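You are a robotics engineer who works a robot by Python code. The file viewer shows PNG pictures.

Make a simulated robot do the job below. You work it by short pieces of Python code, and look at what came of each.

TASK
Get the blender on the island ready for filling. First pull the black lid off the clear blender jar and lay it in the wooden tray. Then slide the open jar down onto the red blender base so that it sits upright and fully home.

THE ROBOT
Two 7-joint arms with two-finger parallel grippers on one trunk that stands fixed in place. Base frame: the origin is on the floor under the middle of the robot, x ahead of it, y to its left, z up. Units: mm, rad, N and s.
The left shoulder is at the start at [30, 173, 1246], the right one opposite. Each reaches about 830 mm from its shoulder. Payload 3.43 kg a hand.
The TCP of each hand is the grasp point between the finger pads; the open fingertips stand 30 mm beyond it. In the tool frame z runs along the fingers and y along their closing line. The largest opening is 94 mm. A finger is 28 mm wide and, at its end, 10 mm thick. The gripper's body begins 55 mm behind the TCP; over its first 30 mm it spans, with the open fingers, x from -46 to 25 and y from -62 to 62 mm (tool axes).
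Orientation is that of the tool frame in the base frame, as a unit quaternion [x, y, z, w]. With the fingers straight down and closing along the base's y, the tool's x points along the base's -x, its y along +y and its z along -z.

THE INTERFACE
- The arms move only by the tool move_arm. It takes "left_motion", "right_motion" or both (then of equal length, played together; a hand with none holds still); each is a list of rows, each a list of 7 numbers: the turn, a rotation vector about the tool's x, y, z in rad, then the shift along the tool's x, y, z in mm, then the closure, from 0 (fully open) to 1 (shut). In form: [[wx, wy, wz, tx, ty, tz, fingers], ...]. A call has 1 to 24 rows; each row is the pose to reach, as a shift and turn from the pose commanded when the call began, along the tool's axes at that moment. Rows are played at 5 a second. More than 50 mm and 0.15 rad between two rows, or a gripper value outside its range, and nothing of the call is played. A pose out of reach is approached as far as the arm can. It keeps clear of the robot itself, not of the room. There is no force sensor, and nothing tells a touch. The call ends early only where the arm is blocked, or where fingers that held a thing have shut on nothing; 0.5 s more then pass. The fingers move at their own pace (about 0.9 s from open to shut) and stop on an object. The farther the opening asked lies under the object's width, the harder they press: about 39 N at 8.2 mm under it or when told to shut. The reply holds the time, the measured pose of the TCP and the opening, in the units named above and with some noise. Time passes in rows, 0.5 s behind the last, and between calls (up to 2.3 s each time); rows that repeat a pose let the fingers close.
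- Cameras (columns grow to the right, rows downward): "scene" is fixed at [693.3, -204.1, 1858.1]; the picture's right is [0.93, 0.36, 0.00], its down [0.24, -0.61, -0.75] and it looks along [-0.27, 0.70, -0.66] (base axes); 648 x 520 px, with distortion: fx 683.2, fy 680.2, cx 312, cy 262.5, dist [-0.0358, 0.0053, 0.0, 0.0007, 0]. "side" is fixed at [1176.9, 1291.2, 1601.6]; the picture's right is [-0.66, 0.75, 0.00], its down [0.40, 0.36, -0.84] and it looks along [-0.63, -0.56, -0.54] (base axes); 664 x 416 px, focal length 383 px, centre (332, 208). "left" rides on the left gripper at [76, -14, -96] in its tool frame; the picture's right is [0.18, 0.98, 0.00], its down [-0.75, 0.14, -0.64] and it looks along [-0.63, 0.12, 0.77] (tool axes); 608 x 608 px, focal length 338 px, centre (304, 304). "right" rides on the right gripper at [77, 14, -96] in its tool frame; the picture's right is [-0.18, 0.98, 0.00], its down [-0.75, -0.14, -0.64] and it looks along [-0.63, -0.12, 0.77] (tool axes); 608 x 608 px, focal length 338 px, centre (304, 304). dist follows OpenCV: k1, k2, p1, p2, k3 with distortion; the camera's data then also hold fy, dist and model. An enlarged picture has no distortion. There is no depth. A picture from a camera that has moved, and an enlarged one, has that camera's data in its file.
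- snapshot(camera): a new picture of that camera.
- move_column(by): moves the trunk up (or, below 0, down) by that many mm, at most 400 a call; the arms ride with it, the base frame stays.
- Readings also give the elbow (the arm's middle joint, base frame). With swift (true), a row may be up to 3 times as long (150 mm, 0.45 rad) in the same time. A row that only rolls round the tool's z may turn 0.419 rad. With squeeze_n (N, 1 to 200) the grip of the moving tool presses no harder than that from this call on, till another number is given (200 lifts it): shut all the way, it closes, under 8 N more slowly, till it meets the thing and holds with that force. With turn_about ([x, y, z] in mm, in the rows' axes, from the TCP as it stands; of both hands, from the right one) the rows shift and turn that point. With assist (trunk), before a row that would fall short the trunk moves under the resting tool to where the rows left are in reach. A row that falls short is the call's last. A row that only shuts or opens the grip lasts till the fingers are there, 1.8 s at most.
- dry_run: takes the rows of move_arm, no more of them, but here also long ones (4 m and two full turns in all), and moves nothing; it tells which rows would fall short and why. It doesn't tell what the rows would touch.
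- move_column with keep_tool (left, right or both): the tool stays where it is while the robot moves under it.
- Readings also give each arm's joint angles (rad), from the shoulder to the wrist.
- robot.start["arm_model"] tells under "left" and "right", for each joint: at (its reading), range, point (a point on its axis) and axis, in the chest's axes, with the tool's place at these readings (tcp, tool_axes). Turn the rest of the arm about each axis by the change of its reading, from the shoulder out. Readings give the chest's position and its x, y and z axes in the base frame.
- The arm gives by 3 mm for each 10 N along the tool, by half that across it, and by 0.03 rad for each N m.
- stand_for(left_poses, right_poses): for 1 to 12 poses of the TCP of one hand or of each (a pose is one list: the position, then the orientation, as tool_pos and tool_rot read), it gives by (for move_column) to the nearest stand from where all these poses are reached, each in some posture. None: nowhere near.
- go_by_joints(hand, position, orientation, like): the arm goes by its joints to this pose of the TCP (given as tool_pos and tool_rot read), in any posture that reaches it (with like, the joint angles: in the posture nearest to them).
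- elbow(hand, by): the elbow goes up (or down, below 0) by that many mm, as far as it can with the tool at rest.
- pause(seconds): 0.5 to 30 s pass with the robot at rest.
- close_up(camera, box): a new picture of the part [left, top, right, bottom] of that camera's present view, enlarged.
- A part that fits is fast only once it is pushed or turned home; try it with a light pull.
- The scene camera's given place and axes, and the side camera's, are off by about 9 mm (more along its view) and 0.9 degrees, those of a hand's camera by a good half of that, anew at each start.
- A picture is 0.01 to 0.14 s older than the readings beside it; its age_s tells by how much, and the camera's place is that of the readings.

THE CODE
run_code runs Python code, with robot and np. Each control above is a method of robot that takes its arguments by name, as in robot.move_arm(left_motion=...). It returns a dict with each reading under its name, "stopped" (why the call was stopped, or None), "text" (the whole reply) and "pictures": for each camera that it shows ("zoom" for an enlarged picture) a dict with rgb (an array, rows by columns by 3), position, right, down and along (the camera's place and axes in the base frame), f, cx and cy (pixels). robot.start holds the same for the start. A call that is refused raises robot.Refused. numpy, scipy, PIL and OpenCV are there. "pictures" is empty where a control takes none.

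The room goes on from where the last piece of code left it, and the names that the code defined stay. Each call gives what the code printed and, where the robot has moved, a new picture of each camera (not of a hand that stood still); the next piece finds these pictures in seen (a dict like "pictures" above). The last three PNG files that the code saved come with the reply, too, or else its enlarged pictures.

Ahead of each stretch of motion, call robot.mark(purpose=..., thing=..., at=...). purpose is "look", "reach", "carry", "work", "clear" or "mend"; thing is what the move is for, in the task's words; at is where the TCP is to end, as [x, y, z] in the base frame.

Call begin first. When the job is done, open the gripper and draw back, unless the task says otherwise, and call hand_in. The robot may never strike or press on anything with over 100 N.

Request:
begin()

```text
The code runs in /workdir/runs/start0.
time_s: 0.0
left_tool_pos: [268.5, 394.3, 1296.1]
left_tool_rot: [0.0, 1.0, 0.0, 0.0]
left_width: 94.0
left_joint angles: [0.471, -0.209, 0.007, 1.922, -0.325, 1.281, -0.396]
left_elbow: [4.9, 268.9, 1554.8]
right_tool_pos: [356.4, 69.0, 1376.8]
right_tool_rot: [-0.002, 1.0, 0.0, 0.001]
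right_width: 93.7
right_joint angles: [-1.189, 0.518, -0.579, 1.36, -0.003, 1.552, 0.641]
right_elbow: [117.0, -110.4, 1553.2]
trunk travel left (down, up): [-363.0, 47.0]
chest position: [1.0, 0.2, 1246.7]
chest axes: [[1.0, -0.0004, 0.0], [0.0004, 1.0, 0.0], [0.0, 0.0, 1.0]]
at 0 s; pictures: scene, right, left, side
```

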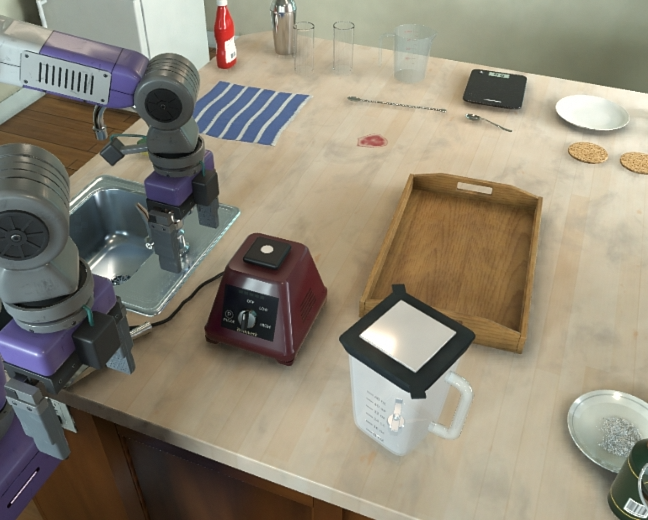

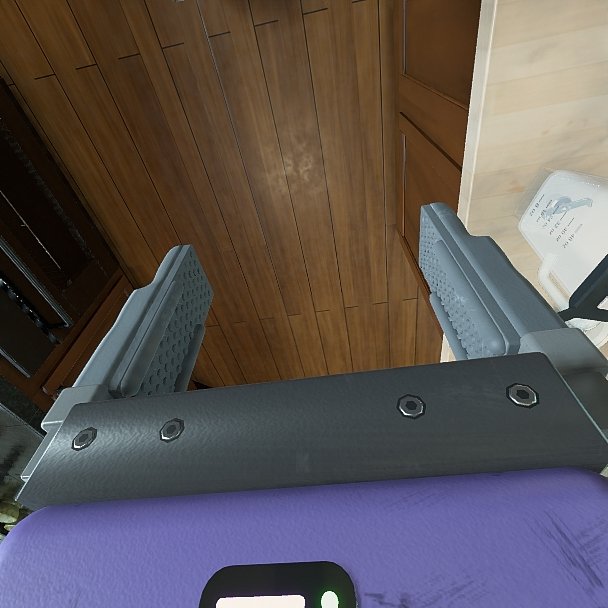

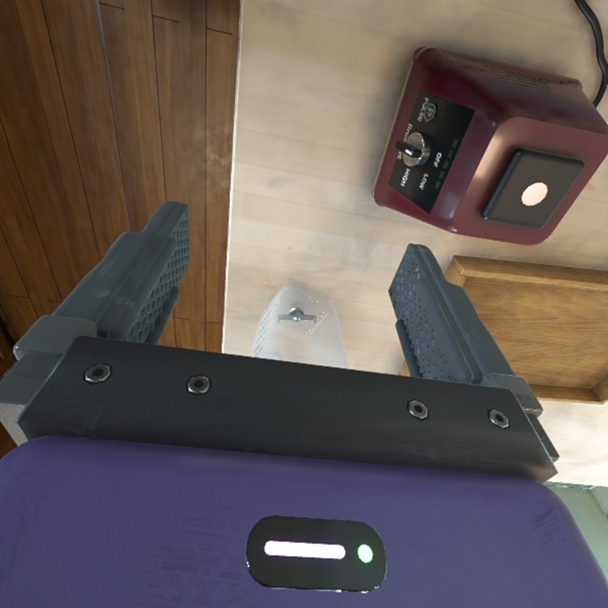

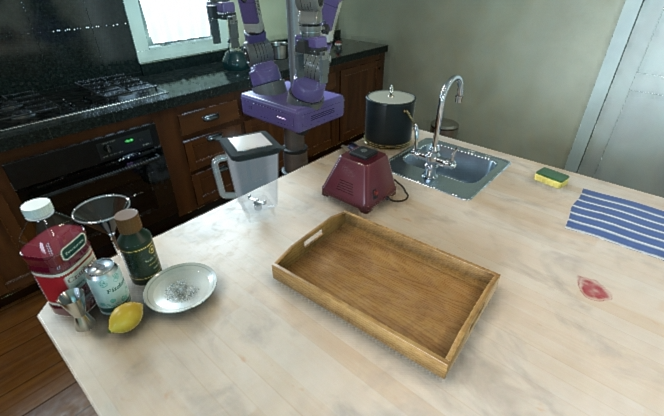

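```python
import json
print(robot.start.keys())
for k,v in robot.start.items():
    if k not in('pictures',): print(k, v)
for k,v in robot.start['pictures'].items():
    print(k,{a:b for a,b in v.items() if a!='rgb'})
r1=robot.close_up(camera='scene',box=[320,270,500,470])
r2=robot.close_up(camera='side',box=[195,115,305,225])
r3=robot.close_up(camera='scene',box=[190,220,340,380])
for r in (r1,r2,r3): print({a:(b if a!='rgb' else b.shape) for a,b in r['pictures']['zoom'].items()})
```

```text
dict_keys(['stopped', 'text', 'time_s', 'left_tool_pos', 'left_tool_rot', 'left_width', 'left_joint angles', 'left_elbow', 'right_tool_pos', 'right_tool_rot', 'right_width', 'right_joint angles', 'right_elbow', 'trunk travel left (down, up)', 'chest position', 'chest axes', 'pictures', 'arm_model'])
stopped None
text time_s: 0.0
left_tool_pos: [268.5, 394.3, 1296.1]
left_tool_rot: [0.0, 1.0, 0.0, 0.0]
left_width: 94.0
left_joint angles: [0.471, -0.209, 0.007, 1.922, -0.325, 1.281, -0.396]
left_elbow: [4.9, 268.9, 1554.8]
right_tool_pos: [356.4, 69.0, 1376.8]
right_tool_rot: [-0.002, 1.0, 0.0, 0.001]
right_width: 93.7
right_joint angles: [-1.189, 0.518, -0.579, 1.36, -0.003, 1.552, 0.641]
right_elbow: [117.0, -110.4, 1553.2]
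trunk travel left (down, up): [-363.0, 47.0]
chest position: [1.0, 0.2, 1246.7]
chest axes: [[1.0, -0.0004, 0.0], [0.0004, 1.0, 0.0], [0.0, 0.0, 1.0]]
time_s 0.0
left_tool_pos [268.5, 394.3, 1296.1]
left_tool_rot [0.0, 1.0, 0.0, 0.0]
left_width 94.0
left_joint angles [0.471, -0.209, 0.007, 1.922, -0.325, 1.281, -0.396]
left_elbow [4.9, 268.9, 1554.8]
right_tool_pos [356.4, 69.0, 1376.8]
right_tool_rot [-0.002, 1.0, 0.0, 0.001]
right_width 93.7
right_joint angles [-1.189, 0.518, -0.579, 1.36, -0.003, 1.552, 0.641]
right_elbow [117.0, -110.4, 1553.2]
trunk travel left (down, up) [-363.0, 47.0]
chest position [1.0, 0.2, 1246.7]
chest axes [[1.0, -0.0004, 0.0], [0.0004, 1.0, 0.0], [0.0, 0.0, 1.0]]
arm_model {'left': {'at': [0.47159, -0.20944, 0.00628, 1.92231, -0.32411, 1.28125, -0.39549], 'range': [[-2.25147, 2.25147], [-1.46608, 2.05949], [-2.56563, 2.56563], [0.03491, 2.56563], [-2.86234, 2.86234], [-2.00713, 2.00713], [-3.00197, 3.00197]], 'point': [[30.0, 119.2, -148.5], [30.0, 173.4, 0.0], [12.1, 197.3, 92.0], [1.3, 270.1, 308.3], [90.1, 319.4, 313.3], [269.1, 394.1, 255.5], [269.1, 394.1, 185.5]], 'axis': [[0.0, 0.3429, 0.9394], [-0.4544, 0.8368, -0.3055], [0.1852, -0.2467, -0.9513], [-0.4489, 0.8399, -0.3052], [-0.8845, -0.369, 0.2855], [-0.385, 0.9229, 0.0], [0.0, 0.0, 1.0]], 'slides': [False, False, False, False, False, False, False], 'tcp': [269.1, 394.1, 50.5], 'tool_axes': [[-1.0, 0.0003, 0.0], [0.0003, 1.0, 0.0], [0.0, 0.0, -1.0]]}, 'right': {'at': [-1.1877, 0.51766, -0.58032, 1.35979, -0.00401, 1.55125, 0.64019], 'range': [[-2.25147, 2.25147], [-1.46608, 2.05949], [-2.56563, 2.56563], [0.03491, 2.56563], [-2.86234, 2.86234], [-2.00713, 2.00713], [-3.00197, 3.00197]], 'point': [[30.0, -119.2, -148.5], [30.0, -173.4, 0.0], [47.9, -160.6, 94.2], [117.3, -109.8, 305.8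], [194.3, -52.6, 339.5], [356.5, 68.3, 335.7], [356.6, 68.3, 265.7]], 'axis': [[0.0, 0.3429, -0.9394], [-0.9275, 0.3511, 0.1282], [0.185, 0.1332, 0.9737], [-0.5976, 0.8018, 0.0039], [0.8016, 0.5975, -0.0189], [-0.5977, 0.8018, -0.0002], [0.0007, 0.0003, -1.0]], 'slides': [False, False, False, False, False, False, False], 'tcp': [356.6, 68.3, 130.7], 'tool_axes': [[-1.0, -0.0003, -0.0007], [-0.0003, 1.0, 0.0003], [0.0007, 0.0003, -1.0]]}}
scene {'position': array([ 693.3, -204.1, 1858.1]), 'right': array([0.932 , 0.3624, 0.    ]), 'down': array([ 0.2383, -0.6129, -0.7534]), 'along': array([-0.273 ,  0.7022, -0.6576]), 'f': 683.2, 'cx': 312.0, 'cy': 262.5, 'fy': 680.2, 'dist': array([-0.0358,  0.0053,  0.    ,  0.0007,  0.    ]), 'model': 'radial', 'age_s': 0.045}
right {'position': array([ 279.8,   81.3, 1471.6]), 'right': array([0.1839, 0.983 , 0.001 ]), 'down': array([ 0.7538, -0.1416,  0.6418]), 'along': array([ 0.6309, -0.1173, -0.7669]), 'f': 338.1, 'cx': 304.0, 'cy': 304.0, 'age_s': 0.056}
left {'position': array([ 193.1,  379.1, 1391.7]), 'right': array([-1.835e-01,  9.830e-01, -7.000e-04]), 'down': array([0.7541, 0.1412, 0.6414]), 'along': array([ 0.6306,  0.1171, -0.7672]), 'f': 338.1, 'cx': 304.0, 'cy': 304.0, 'age_s': 0.041}
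side {'position': array([1176.9, 1291.2, 1601.6]), 'right': array([-0.6644,  0.7474,  0.    ]), 'down': array([ 0.4031,  0.3584, -0.842 ]), 'along': array([-0.6293, -0.5595, -0.5394]), 'f': 383.3, 'cx': 332.0, 'cy': 208.0, 'age_s': 0.048}
{'position': array([ 693.3, -204.1, 1858.1]), 'right': array([0.932 , 0.3624, 0.    ]), 'down': array([ 0.2383, -0.6129, -0.7534]), 'along': array([-0.273 ,  0.7022, -0.6576]), 'f': 1756.7, 'cx': 70.7, 'cy': -19.4, 'age_s': 0.045, 'rgb': (520, 648, 3)}
{'position': array([1176.9, 1291.2, 1601.6]), 'right': array([-0.6644,  0.7474,  0.    ]), 'down': array([ 0.4031,  0.3584, -0.842 ]), 'along': array([-0.6293, -0.5595, -0.5394]), 'f': 1449.4, 'cx': 642.1, 'cy': 351.7, 'age_s': 0.048, 'rgb': (416, 664, 3)}
{'position': array([ 693.3, -204.1, 1858.1]), 'right': array([0.932 , 0.3624, 0.    ]), 'down': array([ 0.2383, -0.6129, -0.7534]), 'along': array([-0.273 ,  0.7022, -0.6576]), 'f': 2205.4, 'cx': 476.1, 'cy': 137.8, 'age_s': 0.045, 'rgb': (520, 648, 3)}
at 0 s; pictures: 002_zoom.png, 003_zoom.png, 004_zoom.png
```

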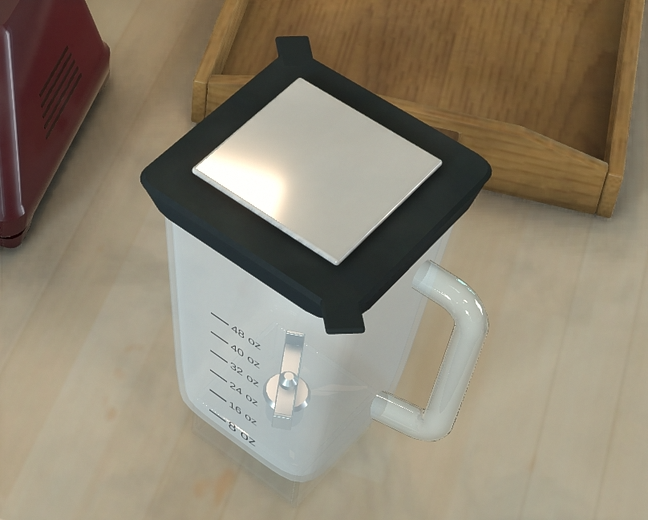

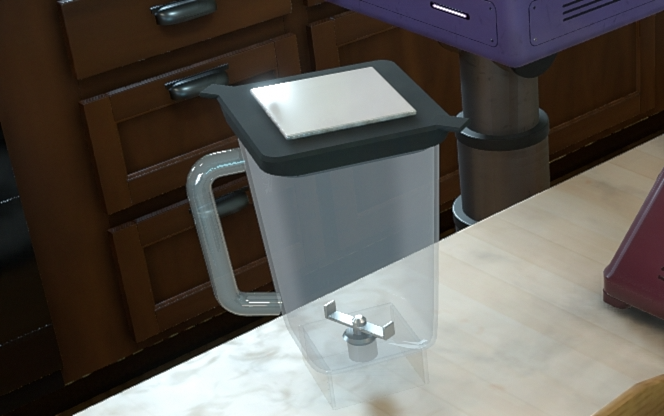

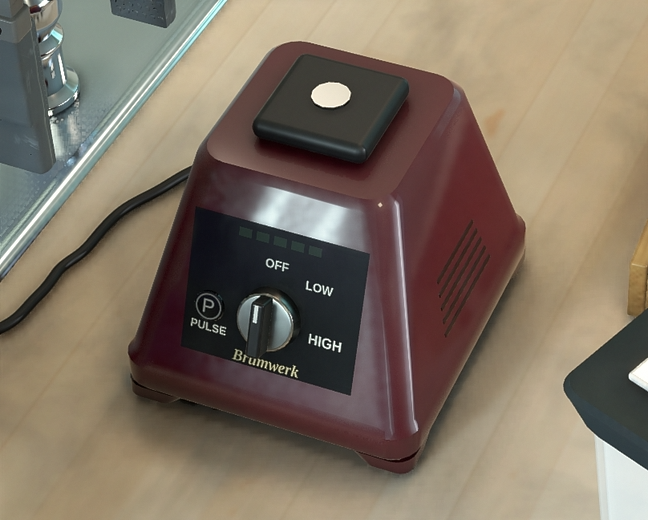

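```python
from PIL import Image, ImageDraw
import cv2
from scipy.spatial.transform import Rotation as Rot
S0=robot.start['pictures']
Z={}
def zoom(name,cam,box):
    r=robot.close_up(camera=cam,box=box); Z[name]=r['pictures']['zoom']; return Z[name]
Z['s_jar']=r1['pictures']['zoom'];Z['d_jar']=r2['pictures']['zoom'];Z['s_base']=r3['pictures']['zoom']
def ray(c,u,v):
    if 'dist' in c:
        K=np.array([[c['f'],0,c['cx']],[0,c.get('fy',c['f']),c['cy']],[0,0,1]])
        x,y=cv2.undistortPoints(np.array([[[u,v]]],float),K,np.array(c['dist']))[0,0]
    else: x=(u-c['cx'])/c['f'];y=(v-c['cy'])/c['f']
    d=x*np.array(c['right'])+y*np.array(c['down'])+np.array(c['along'])
    return np.array(c['position'],float),d/np.linalg.norm(d)
def proj(c,P):
    P=np.atleast_2d(P)-np.array(c['position']); z=P@np.array(c['along']); x=P@np.array(c['right'])/z; y=P@np.array(c['down'])/z
    if 'dist' in c:
        k1,k2,p1,p2,k3=c['dist']; r2=x*x+y*y; s=1+k1*r2+k2*r2**2+k3*r2**3
        x,y=x*s+2*p1*x*y+p2*(r2+2*x*x),y*s+p1*(r2+2*y*y)+2*p2*x*y
    return np.c_[x*c['f']+c['cx'],y*c.get('fy',c['f'])+c['cy']]
def tri(*obs):
    A=np.zeros((3,3));b=np.zeros(3);R=[ray(*o) for o in obs]
    for o,d in R:
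        M=np.eye(3)-np.outer(d,d);A+=M;b+=M@o
    P=np.linalg.solve(A,b)
    return P.round(1),[round(float(np.linalg.norm(np.cross(P-o,d))),1) for o,d in R]
def onz(c,u,v,z):
    o,d=ray(c,u,v);return (o+d*(z-o[2])/d[2]).round(1)
def save(name,c,s=1.5):
    im=Image.fromarray(c['rgb']); im=im.resize((int(im.width*s),int(im.height*s)),Image.LANCZOS); im.save(name+'.png')
sj,dj=Z['s_jar'],Z['d_jar']
for n,a,b in [('plate far(s)',(301,78),(416,111)),('plate right',(442,161),(287,136)),('plate near',(337,262),(250,89)),('plate left',(193,169),(372,67)),
 ('tab far',(292,37),(462,124)),('tab near',(345,331),(207,90)),('blade',(288,378),(359,319))]:
    print(n,tri((sj,*a),(dj,*b)))
zoom('d_base','side',[315,130,410,220]);zoom('d_lid','side',[205,120,295,175]);zoom('s_lid','scene',[330,278,485,402])
```

```text
plate far(s) (array([ 551.5,  504.8, 1172. ]), [7.7, 7.7])
plate right (array([ 639.6,  468.6, 1172.3]), [6.4, 6.4])
plate near (array([ 606.1,  379.2, 1173.6]), [5.5, 5.5])
plate left (array([ 517.9,  415. , 1173.3]), [6.7, 6.7])
tab far (array([ 537.4,  539.8, 1167.6]), [6.9, 6.9])
tab near (array([ 620.5,  343. , 1167.7]), [4.9, 4.9])
blade (array([578.4, 442.8, 982.3]), [5.6, 5.6])
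at 0 s; pictures: 005_zoom.png, 006_zoom.png, 007_zoom.png
```

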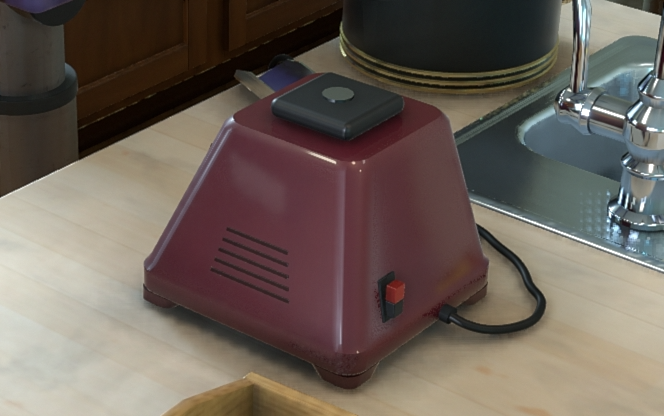

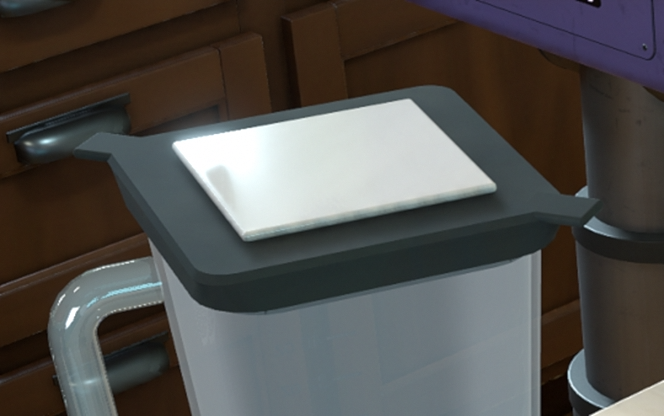

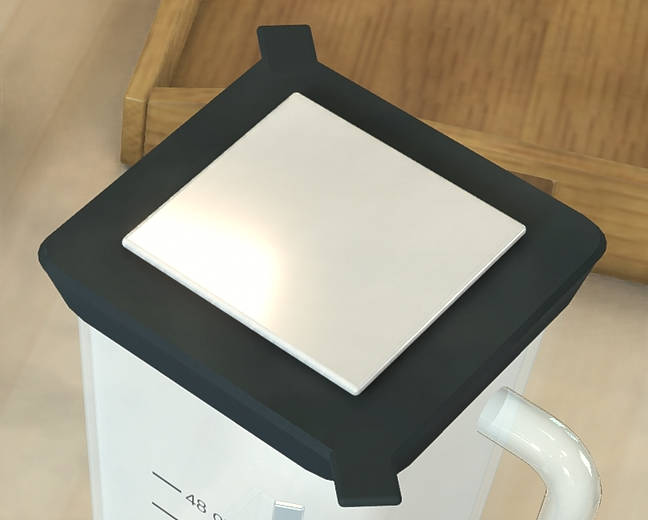

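```python
def grid(name,c,s=2,step=50,pts=None):
    im=Image.fromarray(c['rgb']); im=im.resize((int(im.width*s),int(im.height*s)),Image.LANCZOS)
    d=ImageDraw.Draw(im)
    if pts is not None:
        for p in proj(c,np.array(pts,float)):
            x,y=(p+0.0)*s; d.line([x-5,y,x+5,y],fill=(255,0,0));d.line([x,y-5,x,y+5],fill=(255,0,0))
    im.save(name+'.png')
st=robot.start
def T_of(r,h): return np.array(r[h+'_tool_pos'],float),Rot.from_quat(r[h+'_tool_rot']).as_matrix()
tips=[]
for h in('left','right'):
    p,R=T_of(st,h)
    for y in(-47,47): tips.append(p+R@np.array([0,y,30]))
tips=np.array(tips)
grid('a',zoom('s_lg','scene',[125,175,255,283]),1,pts=tips)
grid('b',zoom('s_rg','scene',[0,320,180,470]),1,pts=tips)
grid('c',zoom('d_g','side',[195,0,345,95]),1,pts=tips)
for n in('s_lg','s_rg','d_g'): print(proj(Z[n],tips).round(1))
```

```text
[[ 191.8  445.8]
 [ 357.   248.2]
 [-379.6 1345.3]
 [ -80.9  963.6]]
[[ 574.9 -178.8]
 [ 692.5 -319.6]
 [ 168.1  461.5]
 [ 380.7  189.8]]
[[469.9 357.9]
 [560.2 380.2]
 [106.8 208.2]
 [177.2 223. ]]
at 0 s; pictures: a.png, b.png, c.png
```

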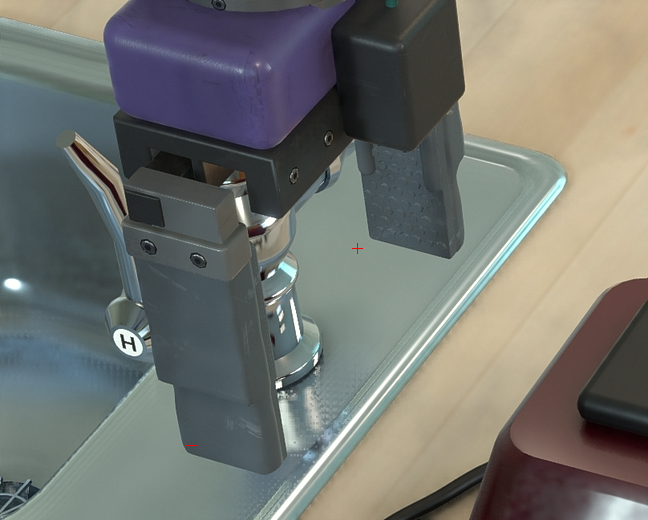

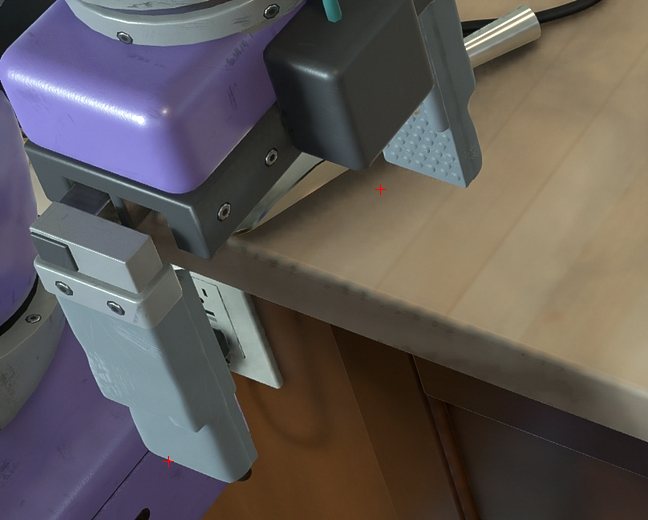

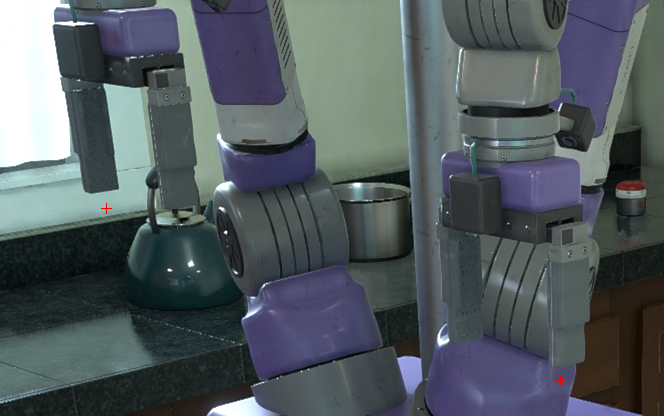

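```python
zoom('l_base','left',[365,20,608,263]);zoom('l_tray','left',[260,230,608,440]);zoom('r_jar','right',[448,160,608,340])
```

```text
at 0 s; pictures: 011_zoom.png, 012_zoom.png, 013_zoom.png
```

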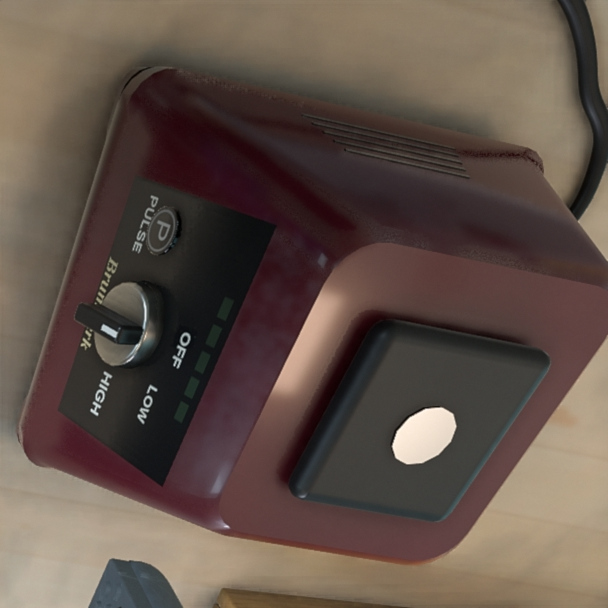

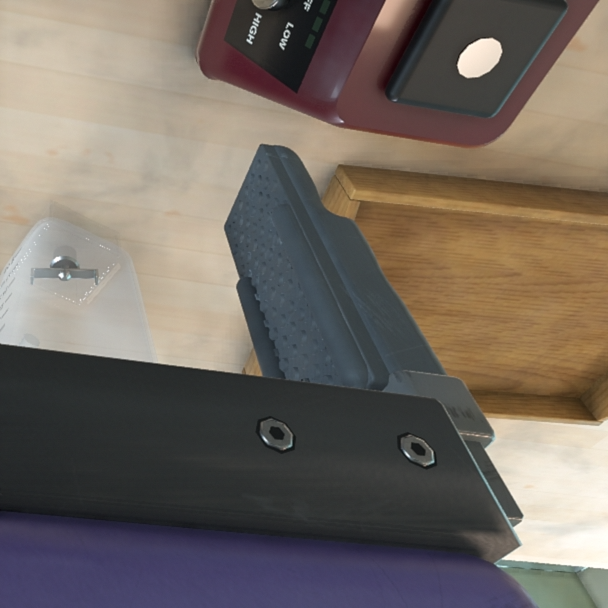

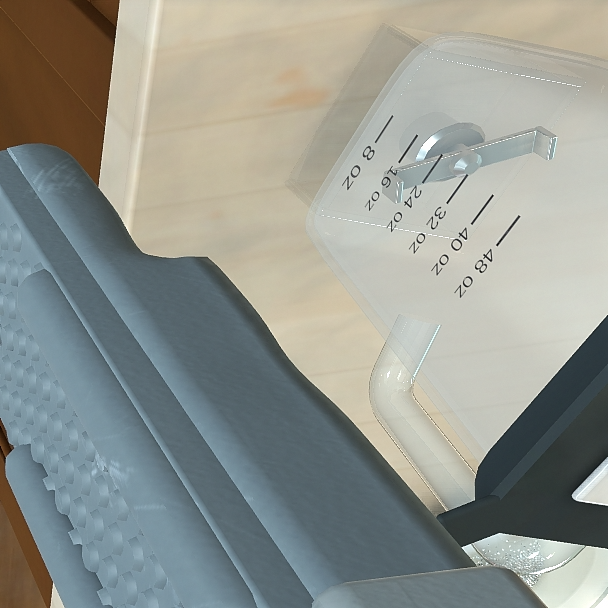

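```python
zoom('s_tray','scene',[335,160,565,365]);zoom('d_tray','side',[255,200,515,385]);zoom('d_foot','side',[205,150,305,222])
```

```text
at 0 s; pictures: 014_zoom.png, 015_zoom.png, 016_zoom.png
```

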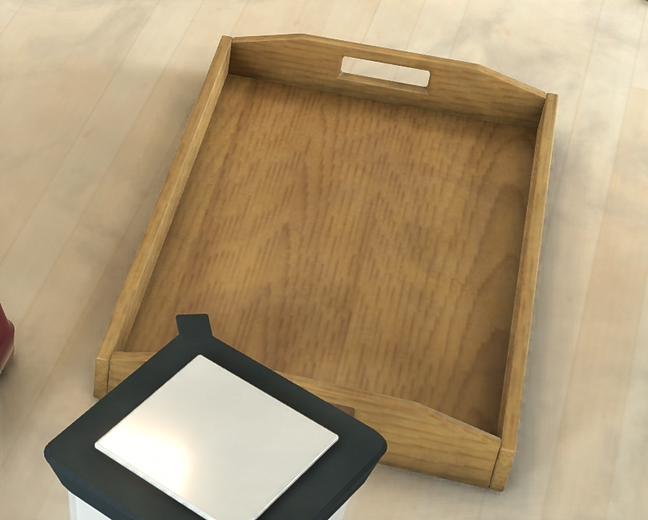

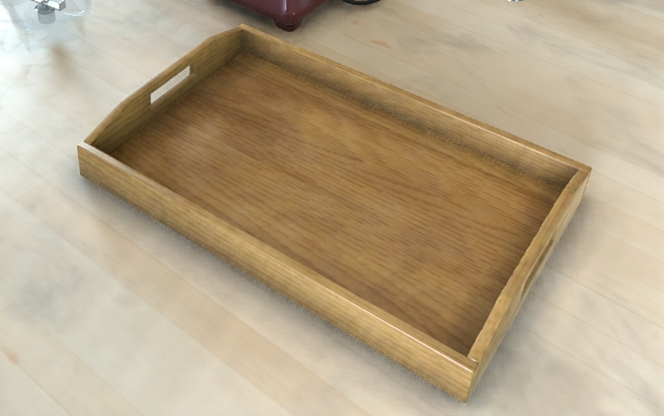

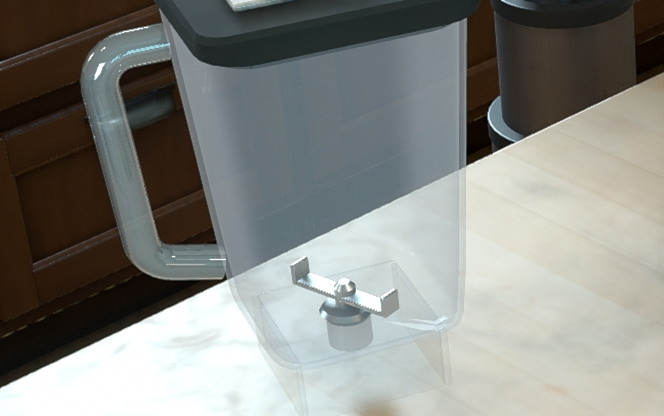

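```python
from scipy.optimize import least_squares
CAMS=['scene','side','left','right']; PFX={'s':'scene','d':'side','l':'left','r':'right'}
def corr(c,x):
    R=np.c_[c['right'],c['down'],c['along']].astype(float); U,_,Vt=np.linalg.svd(R);R=U@Vt
    R2=R@Rot.from_rotvec(x[:3]).as_matrix()
    o=dict(c);o['position']=np.array(c['position'])+R@x[3:];o['right'],o['down'],o['along']=R2.T
    return o
pl,Rl=T_of(st,'left');pr,Rr=T_of(st,'right')
known=[('s_lg',(410,248),pl+Rl@[0,47,30]),('s_lg',(227,464),pl+Rl@[0,-56,29]),('s_rg',(425.5,174),pr+Rr@[0,47,30]),('s_rg',(190,467),pr+Rr@[0,-56,29]),
('d_g',(103,191.5),pr+Rr@[0,-47,30]),('d_g',(182.5,208),pr+Rr@[0,56,29]),('d_g',(466.5,339.5),pl+Rl@[0,-47,30]),('d_g',(570,365),pl+Rl@[0,56,29])]
pts={
'pl_far':[('s_lid',(296,92)),('d_lid',(497,184))],
'pl_right':[('s_lid',(526,228)),('d_lid',(244,234))],
'pl_near':[('s_lid',(357,392)),('d_lid',(172,142)),('r_jar',(573,497))],
'pl_left':[('s_lid',(122,241)),('d_lid',(410,98))],
'tabF':[('s_lid',(283.5,25)),('d_lid',(592,208))],
'tabN':[('s_lid',(369.5,503)),('d_lid',(87,141))],
'blade':[('s_jar',(288,378)),('d_foot',(345,282)),('r_jar',(462,165)),('l_tray',(64,275))],
'disc':[('s_base',(331,95)),('d_base',(338,93.5)),('l_base',(424,435))],
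'pan_tl':[('s_base',(196,207)),('l_base',(276,225))],
'pan_tr':[('s_base',(370,254)),('l_base',(163,486))],
'pan_br':[('s_base',(351,395)),('l_base',(58,411))],
'pan_bl':[('s_base',(182,346)),('l_base',(136,180))],
'tr_nl':[('s_tray',(96,359)),('d_tray',(243,24)),('l_tray',(340,165))],
'tr_fl':[('s_tray',(223,36)),('d_tray',(591,168))],
'tr_fr':[('s_tray',(557,94)),('d_tray',(472,370))],
'tr_nr':[('s_tray',(515,451)),('d_tray',(78,146))],
'tr_nr_b':[('s_tray',(503,491)),('d_tray',(81,175))],
'm48a':[('s_jar',(211,313)),('r_jar',(520,215))],
'm48b':[('s_jar',(229,324)),('r_jar',(498,246))],
'm8a':[('s_jar',(210,410)),('r_jar',(392,116))],
'm8b':[('s_jar',(226,420)),('r_jar',(375,143))],
}
X={c:np.zeros(6) for c in CAMS}
def C(n): return corr(Z[n],X[PFX[n[0]]])
def bundle(verbose=True):
    names=list(pts)
    P0=np.array([tri(*[(C(n),*uv) for n,uv in pts[k]])[0] for k in names])
    def res(x):
        xs={c:x[6*i:6*i+6] for i,c in enumerate(CAMS)}; cc={}
        def cam(n):
            if n not in cc: cc[n]=corr(Z[n],xs[PFX[n[0]]])
            return cc[n]
        r=[]
        for c in CAMS:
            s=1 if c in('scene','side') else .55
            r+=list(xs[c][:3]/(0.010*s))+list(xs[c][3:]/(np.array([5,5,8])*s))
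        for n,uv,P in known:
            c=cam(n); dd=np.linalg.norm(P-c['position'])
            r+=list((proj(c,P)[0]-uv)/c['f']*dd/1.2)
        for k,P in zip(names,x[24:].reshape(-1,3)):
            for n,uv in pts[k]:
                c=cam(n); dd=np.linalg.norm(P-c['position'])
                r+=list((proj(c,P)[0]-uv)/c['f']*dd/(0.3+dd*0.0006))
        return np.array(r)
    s=least_squares(res,np.r_[np.concatenate([X[c] for c in CAMS]),P0.ravel()],loss='soft_l1',x_scale='jac')
    for i,c in enumerate(CAMS): X[c]=s.x[6*i:6*i+6]; print(c,np.degrees(X[c][:3]).round(2),X[c][3:].round(1))
    print('cost',s.cost)
    out={}
    for k in names:
        t=tri(*[(C(n),*uv) for n,uv in pts[k]]); out[k]=t[0]
        if verbose: print(k,t)
    if verbose:
        for n,uv,P in known: print(n,(proj(C(n),P)[0]-uv).round(1))
    return out
W=bundle()
```

```text
scene [ 0.1  -0.6  -0.48] [ -2.7   0.7 -10. ]
side [-0.29 -0.09  0.22] [0.2 4.1 6.3]
left [-0.13  0.52  0.22] [ -0.5   0.7 -10.2]
right [ 0.14  0.15 -0.03] [-1.3 -0.1 -1.3]
cost 41.677074408073395
pl_far (array([ 544.1,  504.7, 1163.9]), [0.4, 0.4])
pl_right (array([ 634.6,  470. , 1164.3]), [0.1, 0.1])
pl_near (array([ 601. ,  379.5, 1164.5]), [0.2, 0.2, 0.3])
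pl_left (array([ 510.7,  413.6, 1164.4]), [0.1, 0.1])
tabF (array([ 529.1,  540.9, 1159.8]), [0.3, 0.3])
tabN (array([ 615.9,  342.7, 1159.7]), [0.1, 0.1])
blade (array([572.4, 441.4, 973.5]), [0.8, 0.2, 0.6, 0.0])
disc (array([ 270.8,  619.5, 1086.9]), [0.3, 0.2, 0.5])
pan_tl (array([ 220.1,  548.9, 1045.5]), [0.4, 0.4])
pan_tr (array([ 323.9,  550.1, 1046.7]), [0.1, 0.1])
pan_br (array([324.8, 517. , 970.1]), [0.2, 0.2])
pan_bl (array([222. , 515.8, 969.5]), [0.4, 0.4])
tr_nl (array([424.3, 672.8, 954.3]), [10.3, 2.1, 10.6])
tr_fl (array([ 399.5, 1135.1,  961.3]), [0.1, 0.1])
tr_fr (array([ 704.7, 1155.6,  962. ]), [0.1, 0.1])
tr_nr (array([737.1, 699.7, 962.4]), [0.2, 0.2])
tr_nr_b (array([737.4, 699.6, 919.7]), [0.5, 0.5])
m48a (array([ 534.2,  390. , 1080.9]), [0.4, 0.4])
m48b (array([ 546. ,  385.7, 1081.6]), [0.2, 0.2])
m8a (array([536.8, 396.3, 982.7]), [0.4, 0.4])
m8b (array([548.1, 391.8, 983.9]), [0.0, 0.0])
s_lg [-1.7  1.2]
s_lg [ 0.6 -3.8]
s_rg [-1.7  4.8]
s_rg [2.6 1.2]
d_g [0.5 0.4]
d_g [-1.3 -1.7]
d_g [3.  1.2]
d_g [-0.5 -1.7]
at 0 s; pictures: none, as the robot has not moved
```

```python
pts['tr_nl']=pts['tr_nl'][:2]
pts['tr_nl_b']=[('s_tray',(94,396)),('l_tray',(340,165))]
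W=bundle()
zoom('s_handle','scene',[395,355,495,455]);zoom('d_handle','side',[203,148,263,208]);zoom('s_pad','scene',[225,222,310,290])
```

```text
scene [ 0.21 -0.48 -0.58] [-5.   2.2 -8.9]
side [-0.34 -0.13  0.18] [0.9 2.4 7.3]
left [-0.04  0.09 -0.04] [ 3.7  1.9 -8.2]
right [ 0.14  0.17 -0.01] [-0.7 -0.1 -1.2]
cost 12.018594702008823
pl_far (array([ 543.8,  504.9, 1164.6]), [0.3, 0.3])
pl_right (array([ 634.2,  470.2, 1164.9]), [0.0, 0.0])
pl_near (array([ 600.7,  379.8, 1165.1]), [0.2, 0.2, 0.3])
pl_left (array([ 510.5,  413.7, 1164.9]), [0.1, 0.1])
tabF (array([ 528.9,  541.1, 1160.5]), [0.2, 0.2])
tabN (array([ 615.5,  342.9, 1160.2]), [0.1, 0.1])
blade (array([572.2, 441.7, 974.3]), [1.1, 0.2, 0.6, 0.4])
disc (array([ 271.3,  619.2, 1087.7]), [0.1, 0.2, 0.2])
pan_tl (array([ 221.2,  548.3, 1047.2]), [0.3, 0.3])
pan_tr (array([ 324.3,  550. , 1047.8]), [0.1, 0.1])
pan_br (array([325.4, 516.8, 971.6]), [0.1, 0.1])
pan_bl (array([223.2, 515.3, 971.4]), [0.3, 0.3])
tr_nl (array([430.3, 678.8, 962.6]), [0.5, 0.5])
tr_fl (array([ 400.3, 1134.8,  963.8]), [0.0, 0.0])
tr_fr (array([ 705. , 1155.6,  965. ]), [0.1, 0.1])
tr_nr (array([737. , 700.4, 964. ]), [0.1, 0.1])
tr_nr_b (array([737.3, 700.4, 921.4]), [0.3, 0.3])
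m48a (array([ 534. ,  390.3, 1081.5]), [0.4, 0.4])
m48b (array([ 545.9,  386. , 1082.3]), [0.2, 0.2])
m8a (array([536.8, 397. , 983.3]), [0.2, 0.2])
m8b (array([548.1, 392.5, 984.6]), [0.2, 0.2])
tr_nl_b (array([431.6, 677.6, 924.7]), [0.5, 0.5])
s_lg [-1.5  1.3]
s_lg [ 0.6 -4.1]
s_rg [-1.1  3.8]
s_rg [2.5 0.3]
d_g [0.6 0.3]
d_g [-1.2 -1.7]
d_g [3.2 1.6]
d_g [-0.3 -1.2]
at 0 s; pictures: 017_zoom.png, 018_zoom.png, 019_zoom.png
```

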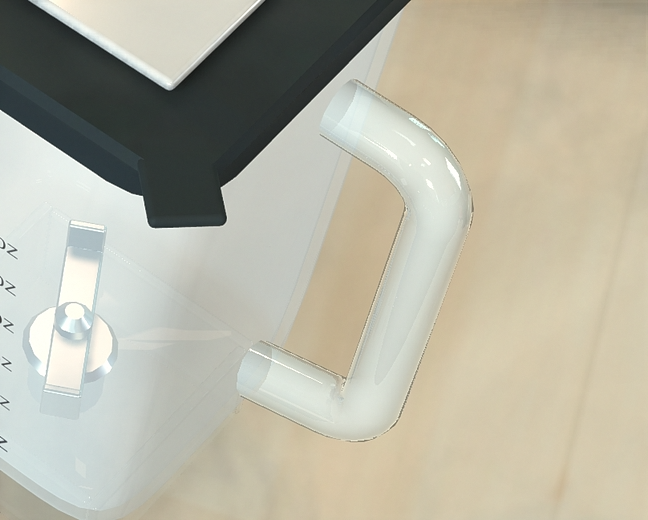

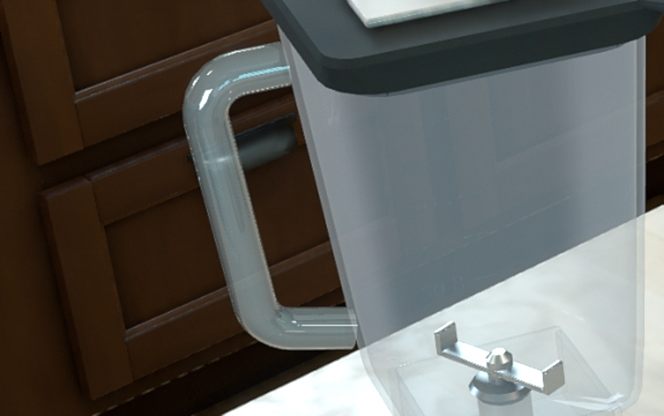

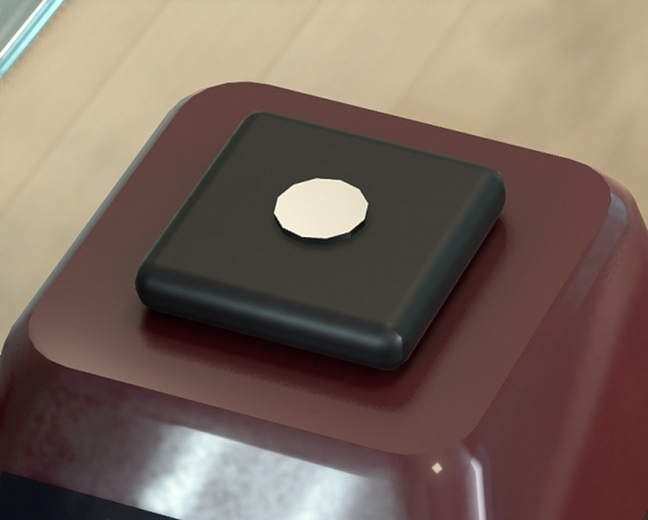

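```python
JC=np.mean([W[k] for k in('pl_far','pl_right','pl_near','pl_left')],0)
e=(W['pl_right']-W['pl_far'])+(W['pl_near']-W['pl_left']); e2=(W['pl_far']-W['pl_left'])+(W['pl_right']-W['pl_near'])
yaw=(np.arctan2(e[1],e[0])+np.arctan2(e2[1],e2[0])-np.pi/2)/2; print(JC,np.degrees(yaw))
ex=np.array([np.cos(yaw),np.sin(yaw),0]);ey=np.array([-ex[1],ex[0],0]);ez=np.array([0,0,1.])
J0=np.array([JC[0],JC[1],0])
def onplane(c,uv,p,n):
    o,d=ray(c,*uv);return o+d*((p-o)@n)/(d@n)
def jf(P): return np.array([(P-J0)@ex,(P-J0)@ey,P[2]]).round(1)
print('handle side')
for uv in [(283,66),(232,73),(207,105),(216,160),(250,300),(280,329),(355,329),(193,160),(238,155),(228,300),(272,292),(280,43),(290,88),(352,308),(355,349)]: print(uv,jf(onplane(C('d_handle'),uv,J0,ey)))
print('handle scene')
for uv in [(338,108),(410,148),(438,210),(372,400),(350,415),(252,368),(407,208),(470,222),(345,385),(405,405)]: print(uv,jf(onplane(C('s_handle'),uv,J0,ey)))
print('lid top outline')
for uv in [(258,26),(309,25),(316,60),(262,58),(338,503),(401,500),(397,474),(331,450),(40,250),(606,240),(150,155),(460,142),(200,372),(500,363)]: print(uv,jf(onz(C('s_lid'),*uv,1160.4)))
print('lid side cam')
for uv in [(75,148),(99,132),(130,135),(110,153),(601,199),(584,216),(535,211),(560,195),(205,274),(440,86),(370,246),(150,208)]: print(uv,jf(onz(C('d_lid'),*uv,1160.4)))
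print('skirt')
for n,uv in [('d_foot',(451,383)),('d_jar',(333,408)),('r_jar',(390,24)),('r_jar',(287,184)),('s_jar',(296,505)),('s_jar',(190,428))]: print(n,uv,jf(onz(C(n),*uv,921.5)))
print('pad')
for uv in [(253,112),(503,168),(402,345),(140,270),(321,208)]: print(uv,onz(C('s_pad'),*uv,1084))
zoom('d_tabF','side',[262,135,298,158]);zoom('d_tabN','side',[208,128,244,151]);zoom('d_skirt','side',[228,185,292,228])
```

```text
[ 572.3    442.15  1164.875] -20.497320189903576
handle side
(283, 66) [  73.6   -0.  1131.3]
(232, 73) [  93.9    0.  1132.9]
(207, 105) [ 105.8    0.  1121.5]
(216, 160) [ 106.3    0.  1096.8]
(250, 300) [ 103.3   -0.  1030.1]
(280, 329) [  93.3    0.  1013. ]
(355, 329) [  62.     0.  1004.1]
(193, 160) [ 115.2   -0.  1099. ]
(238, 155) [  97.4    0.  1096.9]
(228, 300) [ 112.1    0.  1032.6]
(272, 292) [  93.8    0.  1031.4]
(280, 43) [  73.2    0.  1141.4]
(290, 88) [  72.3    0.  1121.2]
(352, 308) [  61.9    0.  1014.6]
(355, 349) [ 63.4  -0.  994.4]
handle scene
(338, 108) [  71.9   -0.  1132.7]
(410, 148) [  94.2   -0.  1134.7]
(438, 210) [ 105.6    0.  1118.6]
(372, 400) [  99.9    0.  1028.2]
(350, 415) [  94.5   -0.  1015.7]
(252, 368) [  61.9    0.  1007.3]
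(407, 208) [  97.1    0.  1112.1]
(470, 222) [ 114.9    0.  1121.6]
(345, 385) [  91.    -0.  1026.8]
(405, 405) [ 109.6    0.  1035.2]
lid top outline
(258, 26) [ -81.5   70.8 1160.4]
(309, 25) [ -68.2   83.8 1160.4]
(316, 60) [ -55.3   70.6 1160.4]
(262, 58) [ -70.1   58.3 1160.4]
(338, 503) [  68.   -84.5 1160.4]
(401, 500) [  81.6  -70.4 1160.4]
(397, 474) [  74.9  -63.  1160.4]
(331, 450) [  54.2  -69.3 1160.4]
(40, 250) [ -68.   -66.7 1160.4]
(606, 240) [  69.1   65.5 1160.4]
(150, 155) [ -69.    -7.2 1160.4]
(460, 142) [   6.6   70.9 1160.4]
(200, 372) [   4.4  -72.2 1160.4]
(500, 363) [  73.2   -3.9 1160.4]
lid side cam
(75, 148) [  81.4  -72.3 1160.4]
(99, 132) [  69.1  -84.  1160.4]
(130, 135) [  59.   -75.  1160.4]
(110, 153) [  70.5  -60.8 1160.4]
(601, 199) [ -81.7   71.2 1160.4]
(584, 216) [ -70.2   82.5 1160.4]
(535, 211) [ -55.8   69.6 1160.4]
(560, 195) [ -69.4   60.4 1160.4]
(205, 274) [  67.9   64.8 1160.4]
(440, 86) [ -66.4  -65.9 1160.4]
(370, 246) [   8.4   70.1 1160.4]
(150, 208) [  70.3   -1.5 1160.4]
skirt
d_foot (451, 383) [-39.4  42.2 921.5]
d_jar (333, 408) [ 41.8  39.4 921.5]
r_jar (390, 24) [-40.9 -34.1 921.5]
r_jar (287, 184) [ 41.  -36.6 921.5]
s_jar (296, 505) [ 39.5 -36.8 921.5]
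s_jar (190, 428) [-43.3 -37.7 921.5]
pad
(253, 112) [ 239.1  650.  1084. ]
(503, 168) [ 302.8  653.1 1084. ]
(402, 345) [ 306.6  586.3 1084. ]
(140, 270) [ 239.9  587.5 1084. ]
(321, 208) [ 269.2  623.5 1084. ]
at 0 s; pictures: 020_zoom.png, 021_zoom.png, 022_zoom.png
```

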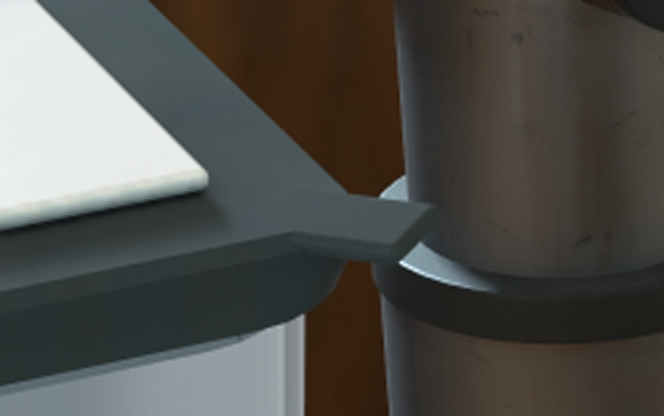

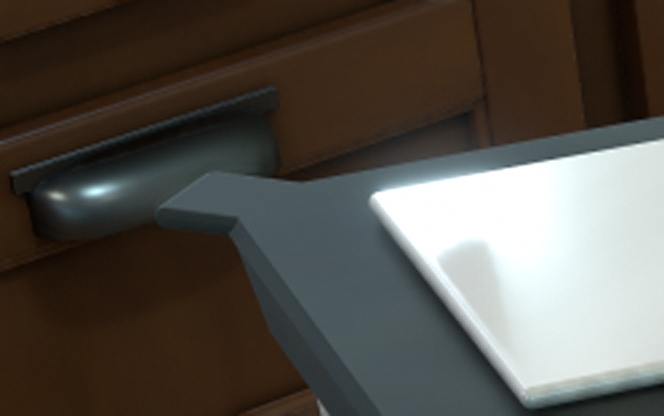

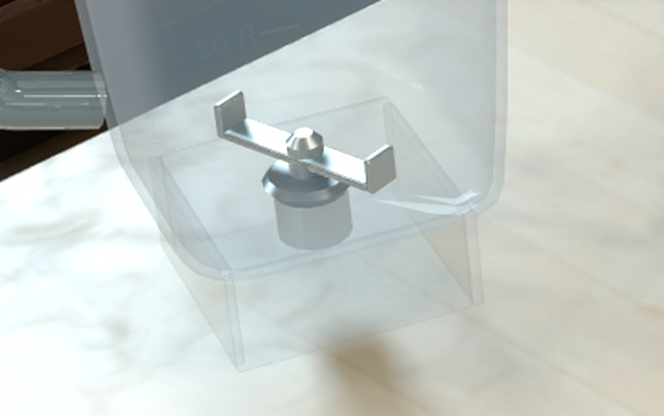

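```python
AM=st['arm_model']
def fk(h,q,chest=np.array([0,0,1246.2]),full=False):
    m=AM[h];R=np.eye(3);t=np.zeros(3);P=[];A=[]
    for i in range(7):
        a=np.array(m['axis'][i]);a=a/np.linalg.norm(a);p=np.array(m['point'][i])
        P.append(R@p+t+chest);A.append(R@a)
        Ri=Rot.from_rotvec(a*(q[i]-m['at'][i])).as_matrix()
        t=t+R@(p-Ri@p);R=R@Ri
    pos=R@np.array(m['tcp'])+t+chest;RR=R@np.array(m['tool_axes']).T
    return (pos,RR,np.array(P),np.array(A)) if full else (pos,RR)
def ik(h,q,p,R,chest=np.array([0,0,1246.2]),it=60):
    q=np.array(q,float);rg=np.array(AM[h]['range'])
    for _ in range(it):
        pp,RR,P,A=fk(h,q,chest,True)
        e=np.r_[(p-pp)/300,Rot.from_matrix(R@RR.T).as_rotvec()]
        if np.linalg.norm(e)<1e-4:break
        J=np.vstack([np.cross(A,pp-P).T/300,A.T])
        dq=J.T@np.linalg.solve(J@J.T+1e-4*np.eye(6),e);dq*=min(1,0.2/np.abs(dq).max())
        q=np.clip(q+dq,rg[:,0]+.03,rg[:,1]-.03)
    return q,np.linalg.norm(e)*300
def ori(head,pitch,cam):
    # head, pitch (down +) in deg; cam: roll of camera side, 0 up, 90 left, 180 down, -90 right
    h,p,c=np.radians([head,pitch,cam])
    z=np.array([np.cos(h)*np.cos(p),np.sin(h)*np.cos(p),-np.sin(p)]);l=np.array([-np.sin(h),np.cos(h),0]);u=np.cross(z,l)
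    x=u*np.cos(c)+l*np.sin(c);return np.c_[x,np.cross(z,x),z]
def avg_read(n=8):
    rs=[robot.snapshot(camera='side') for _ in range(n)]
    o={}
    for h in('left','right'):
        o[h]=(np.mean([r[h+'_tool_pos'] for r in rs],0),Rot.from_quat([r[h+'_tool_rot'] for r in rs]).mean().as_matrix())
        o[h+'_w']=np.mean([r[h+'_width'] for r in rs]);o[h+'_q']=np.mean([r[h+'_joint angles'] for r in rs],0)
    o['chest']=np.mean([r['chest position'] for r in rs],0);o['sd']=np.std([r['left_tool_pos'] for r in rs],0)
    return o
r=robot.snapshot(camera='side');print(r['text'])
try:
    a0=avg_read();print(a0)
except Exception as ex_: print(ex_)
sc=corr(S0['scene'],X['scene']);sd=corr(S0['side'],X['side'])
print('edge',[onz(sc,u,v,921.5) for u,v in[(70,393),(240,454),(420,519)]])
print('tray raised',tri((C('s_tray'),418,404),(C('d_tray'),122,103)),tri((C('s_tray'),305,34),(C('d_tray'),558,205)))
print('tray raised L',onplane(C('d_tray'),(210,36),W['tr_nl'],np.array([-0.07,1,0])))
tx=(W['tr_nr']-W['tr_nl']);tx[2]=0;tx/=np.linalg.norm(tx);ty=np.array([-tx[1],tx[0],0])
print('floor',onplane(C('d_tray'),(241,53),W['tr_nl']+10*tx,tx),onplane(C('s_tray'),(229,73),W['tr_fl']-10*ty,ty),onplane(C('s_tray'),(400,104),W['tr_fl']-10*ty,ty))
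print('faucet base',onz(sd,430,181,925),'plate',onz(sc,570,425,935),'bottle',onz(sc,612,505,925))
```

```text
taken
'left_tool_pos'
edge [array([ 28.8, 315.5, 921.5]), array([355.7, 317.6, 921.5]), array([650.8, 317.1, 921.5])]
tray raised (array([666.5, 699.8, 982.9]), [2.1, 2.1]) (array([ 480.8, 1135.7,  977.9]), [7.5, 7.5])
tray raised L [501.27250696 683.76807549 982.05511272]
floor [439.920537   684.53972326 923.42125521] [ 412.04772705 1125.60258944  930.70817962] [ 572.58535597 1136.9087935   930.62460531]
faucet base [ 35.9 746.3 925. ] plate [835.8 560.6 935. ] bottle [912.7 443.1 925. ]
at 0 s; pictures: none, as the robot has not moved
```

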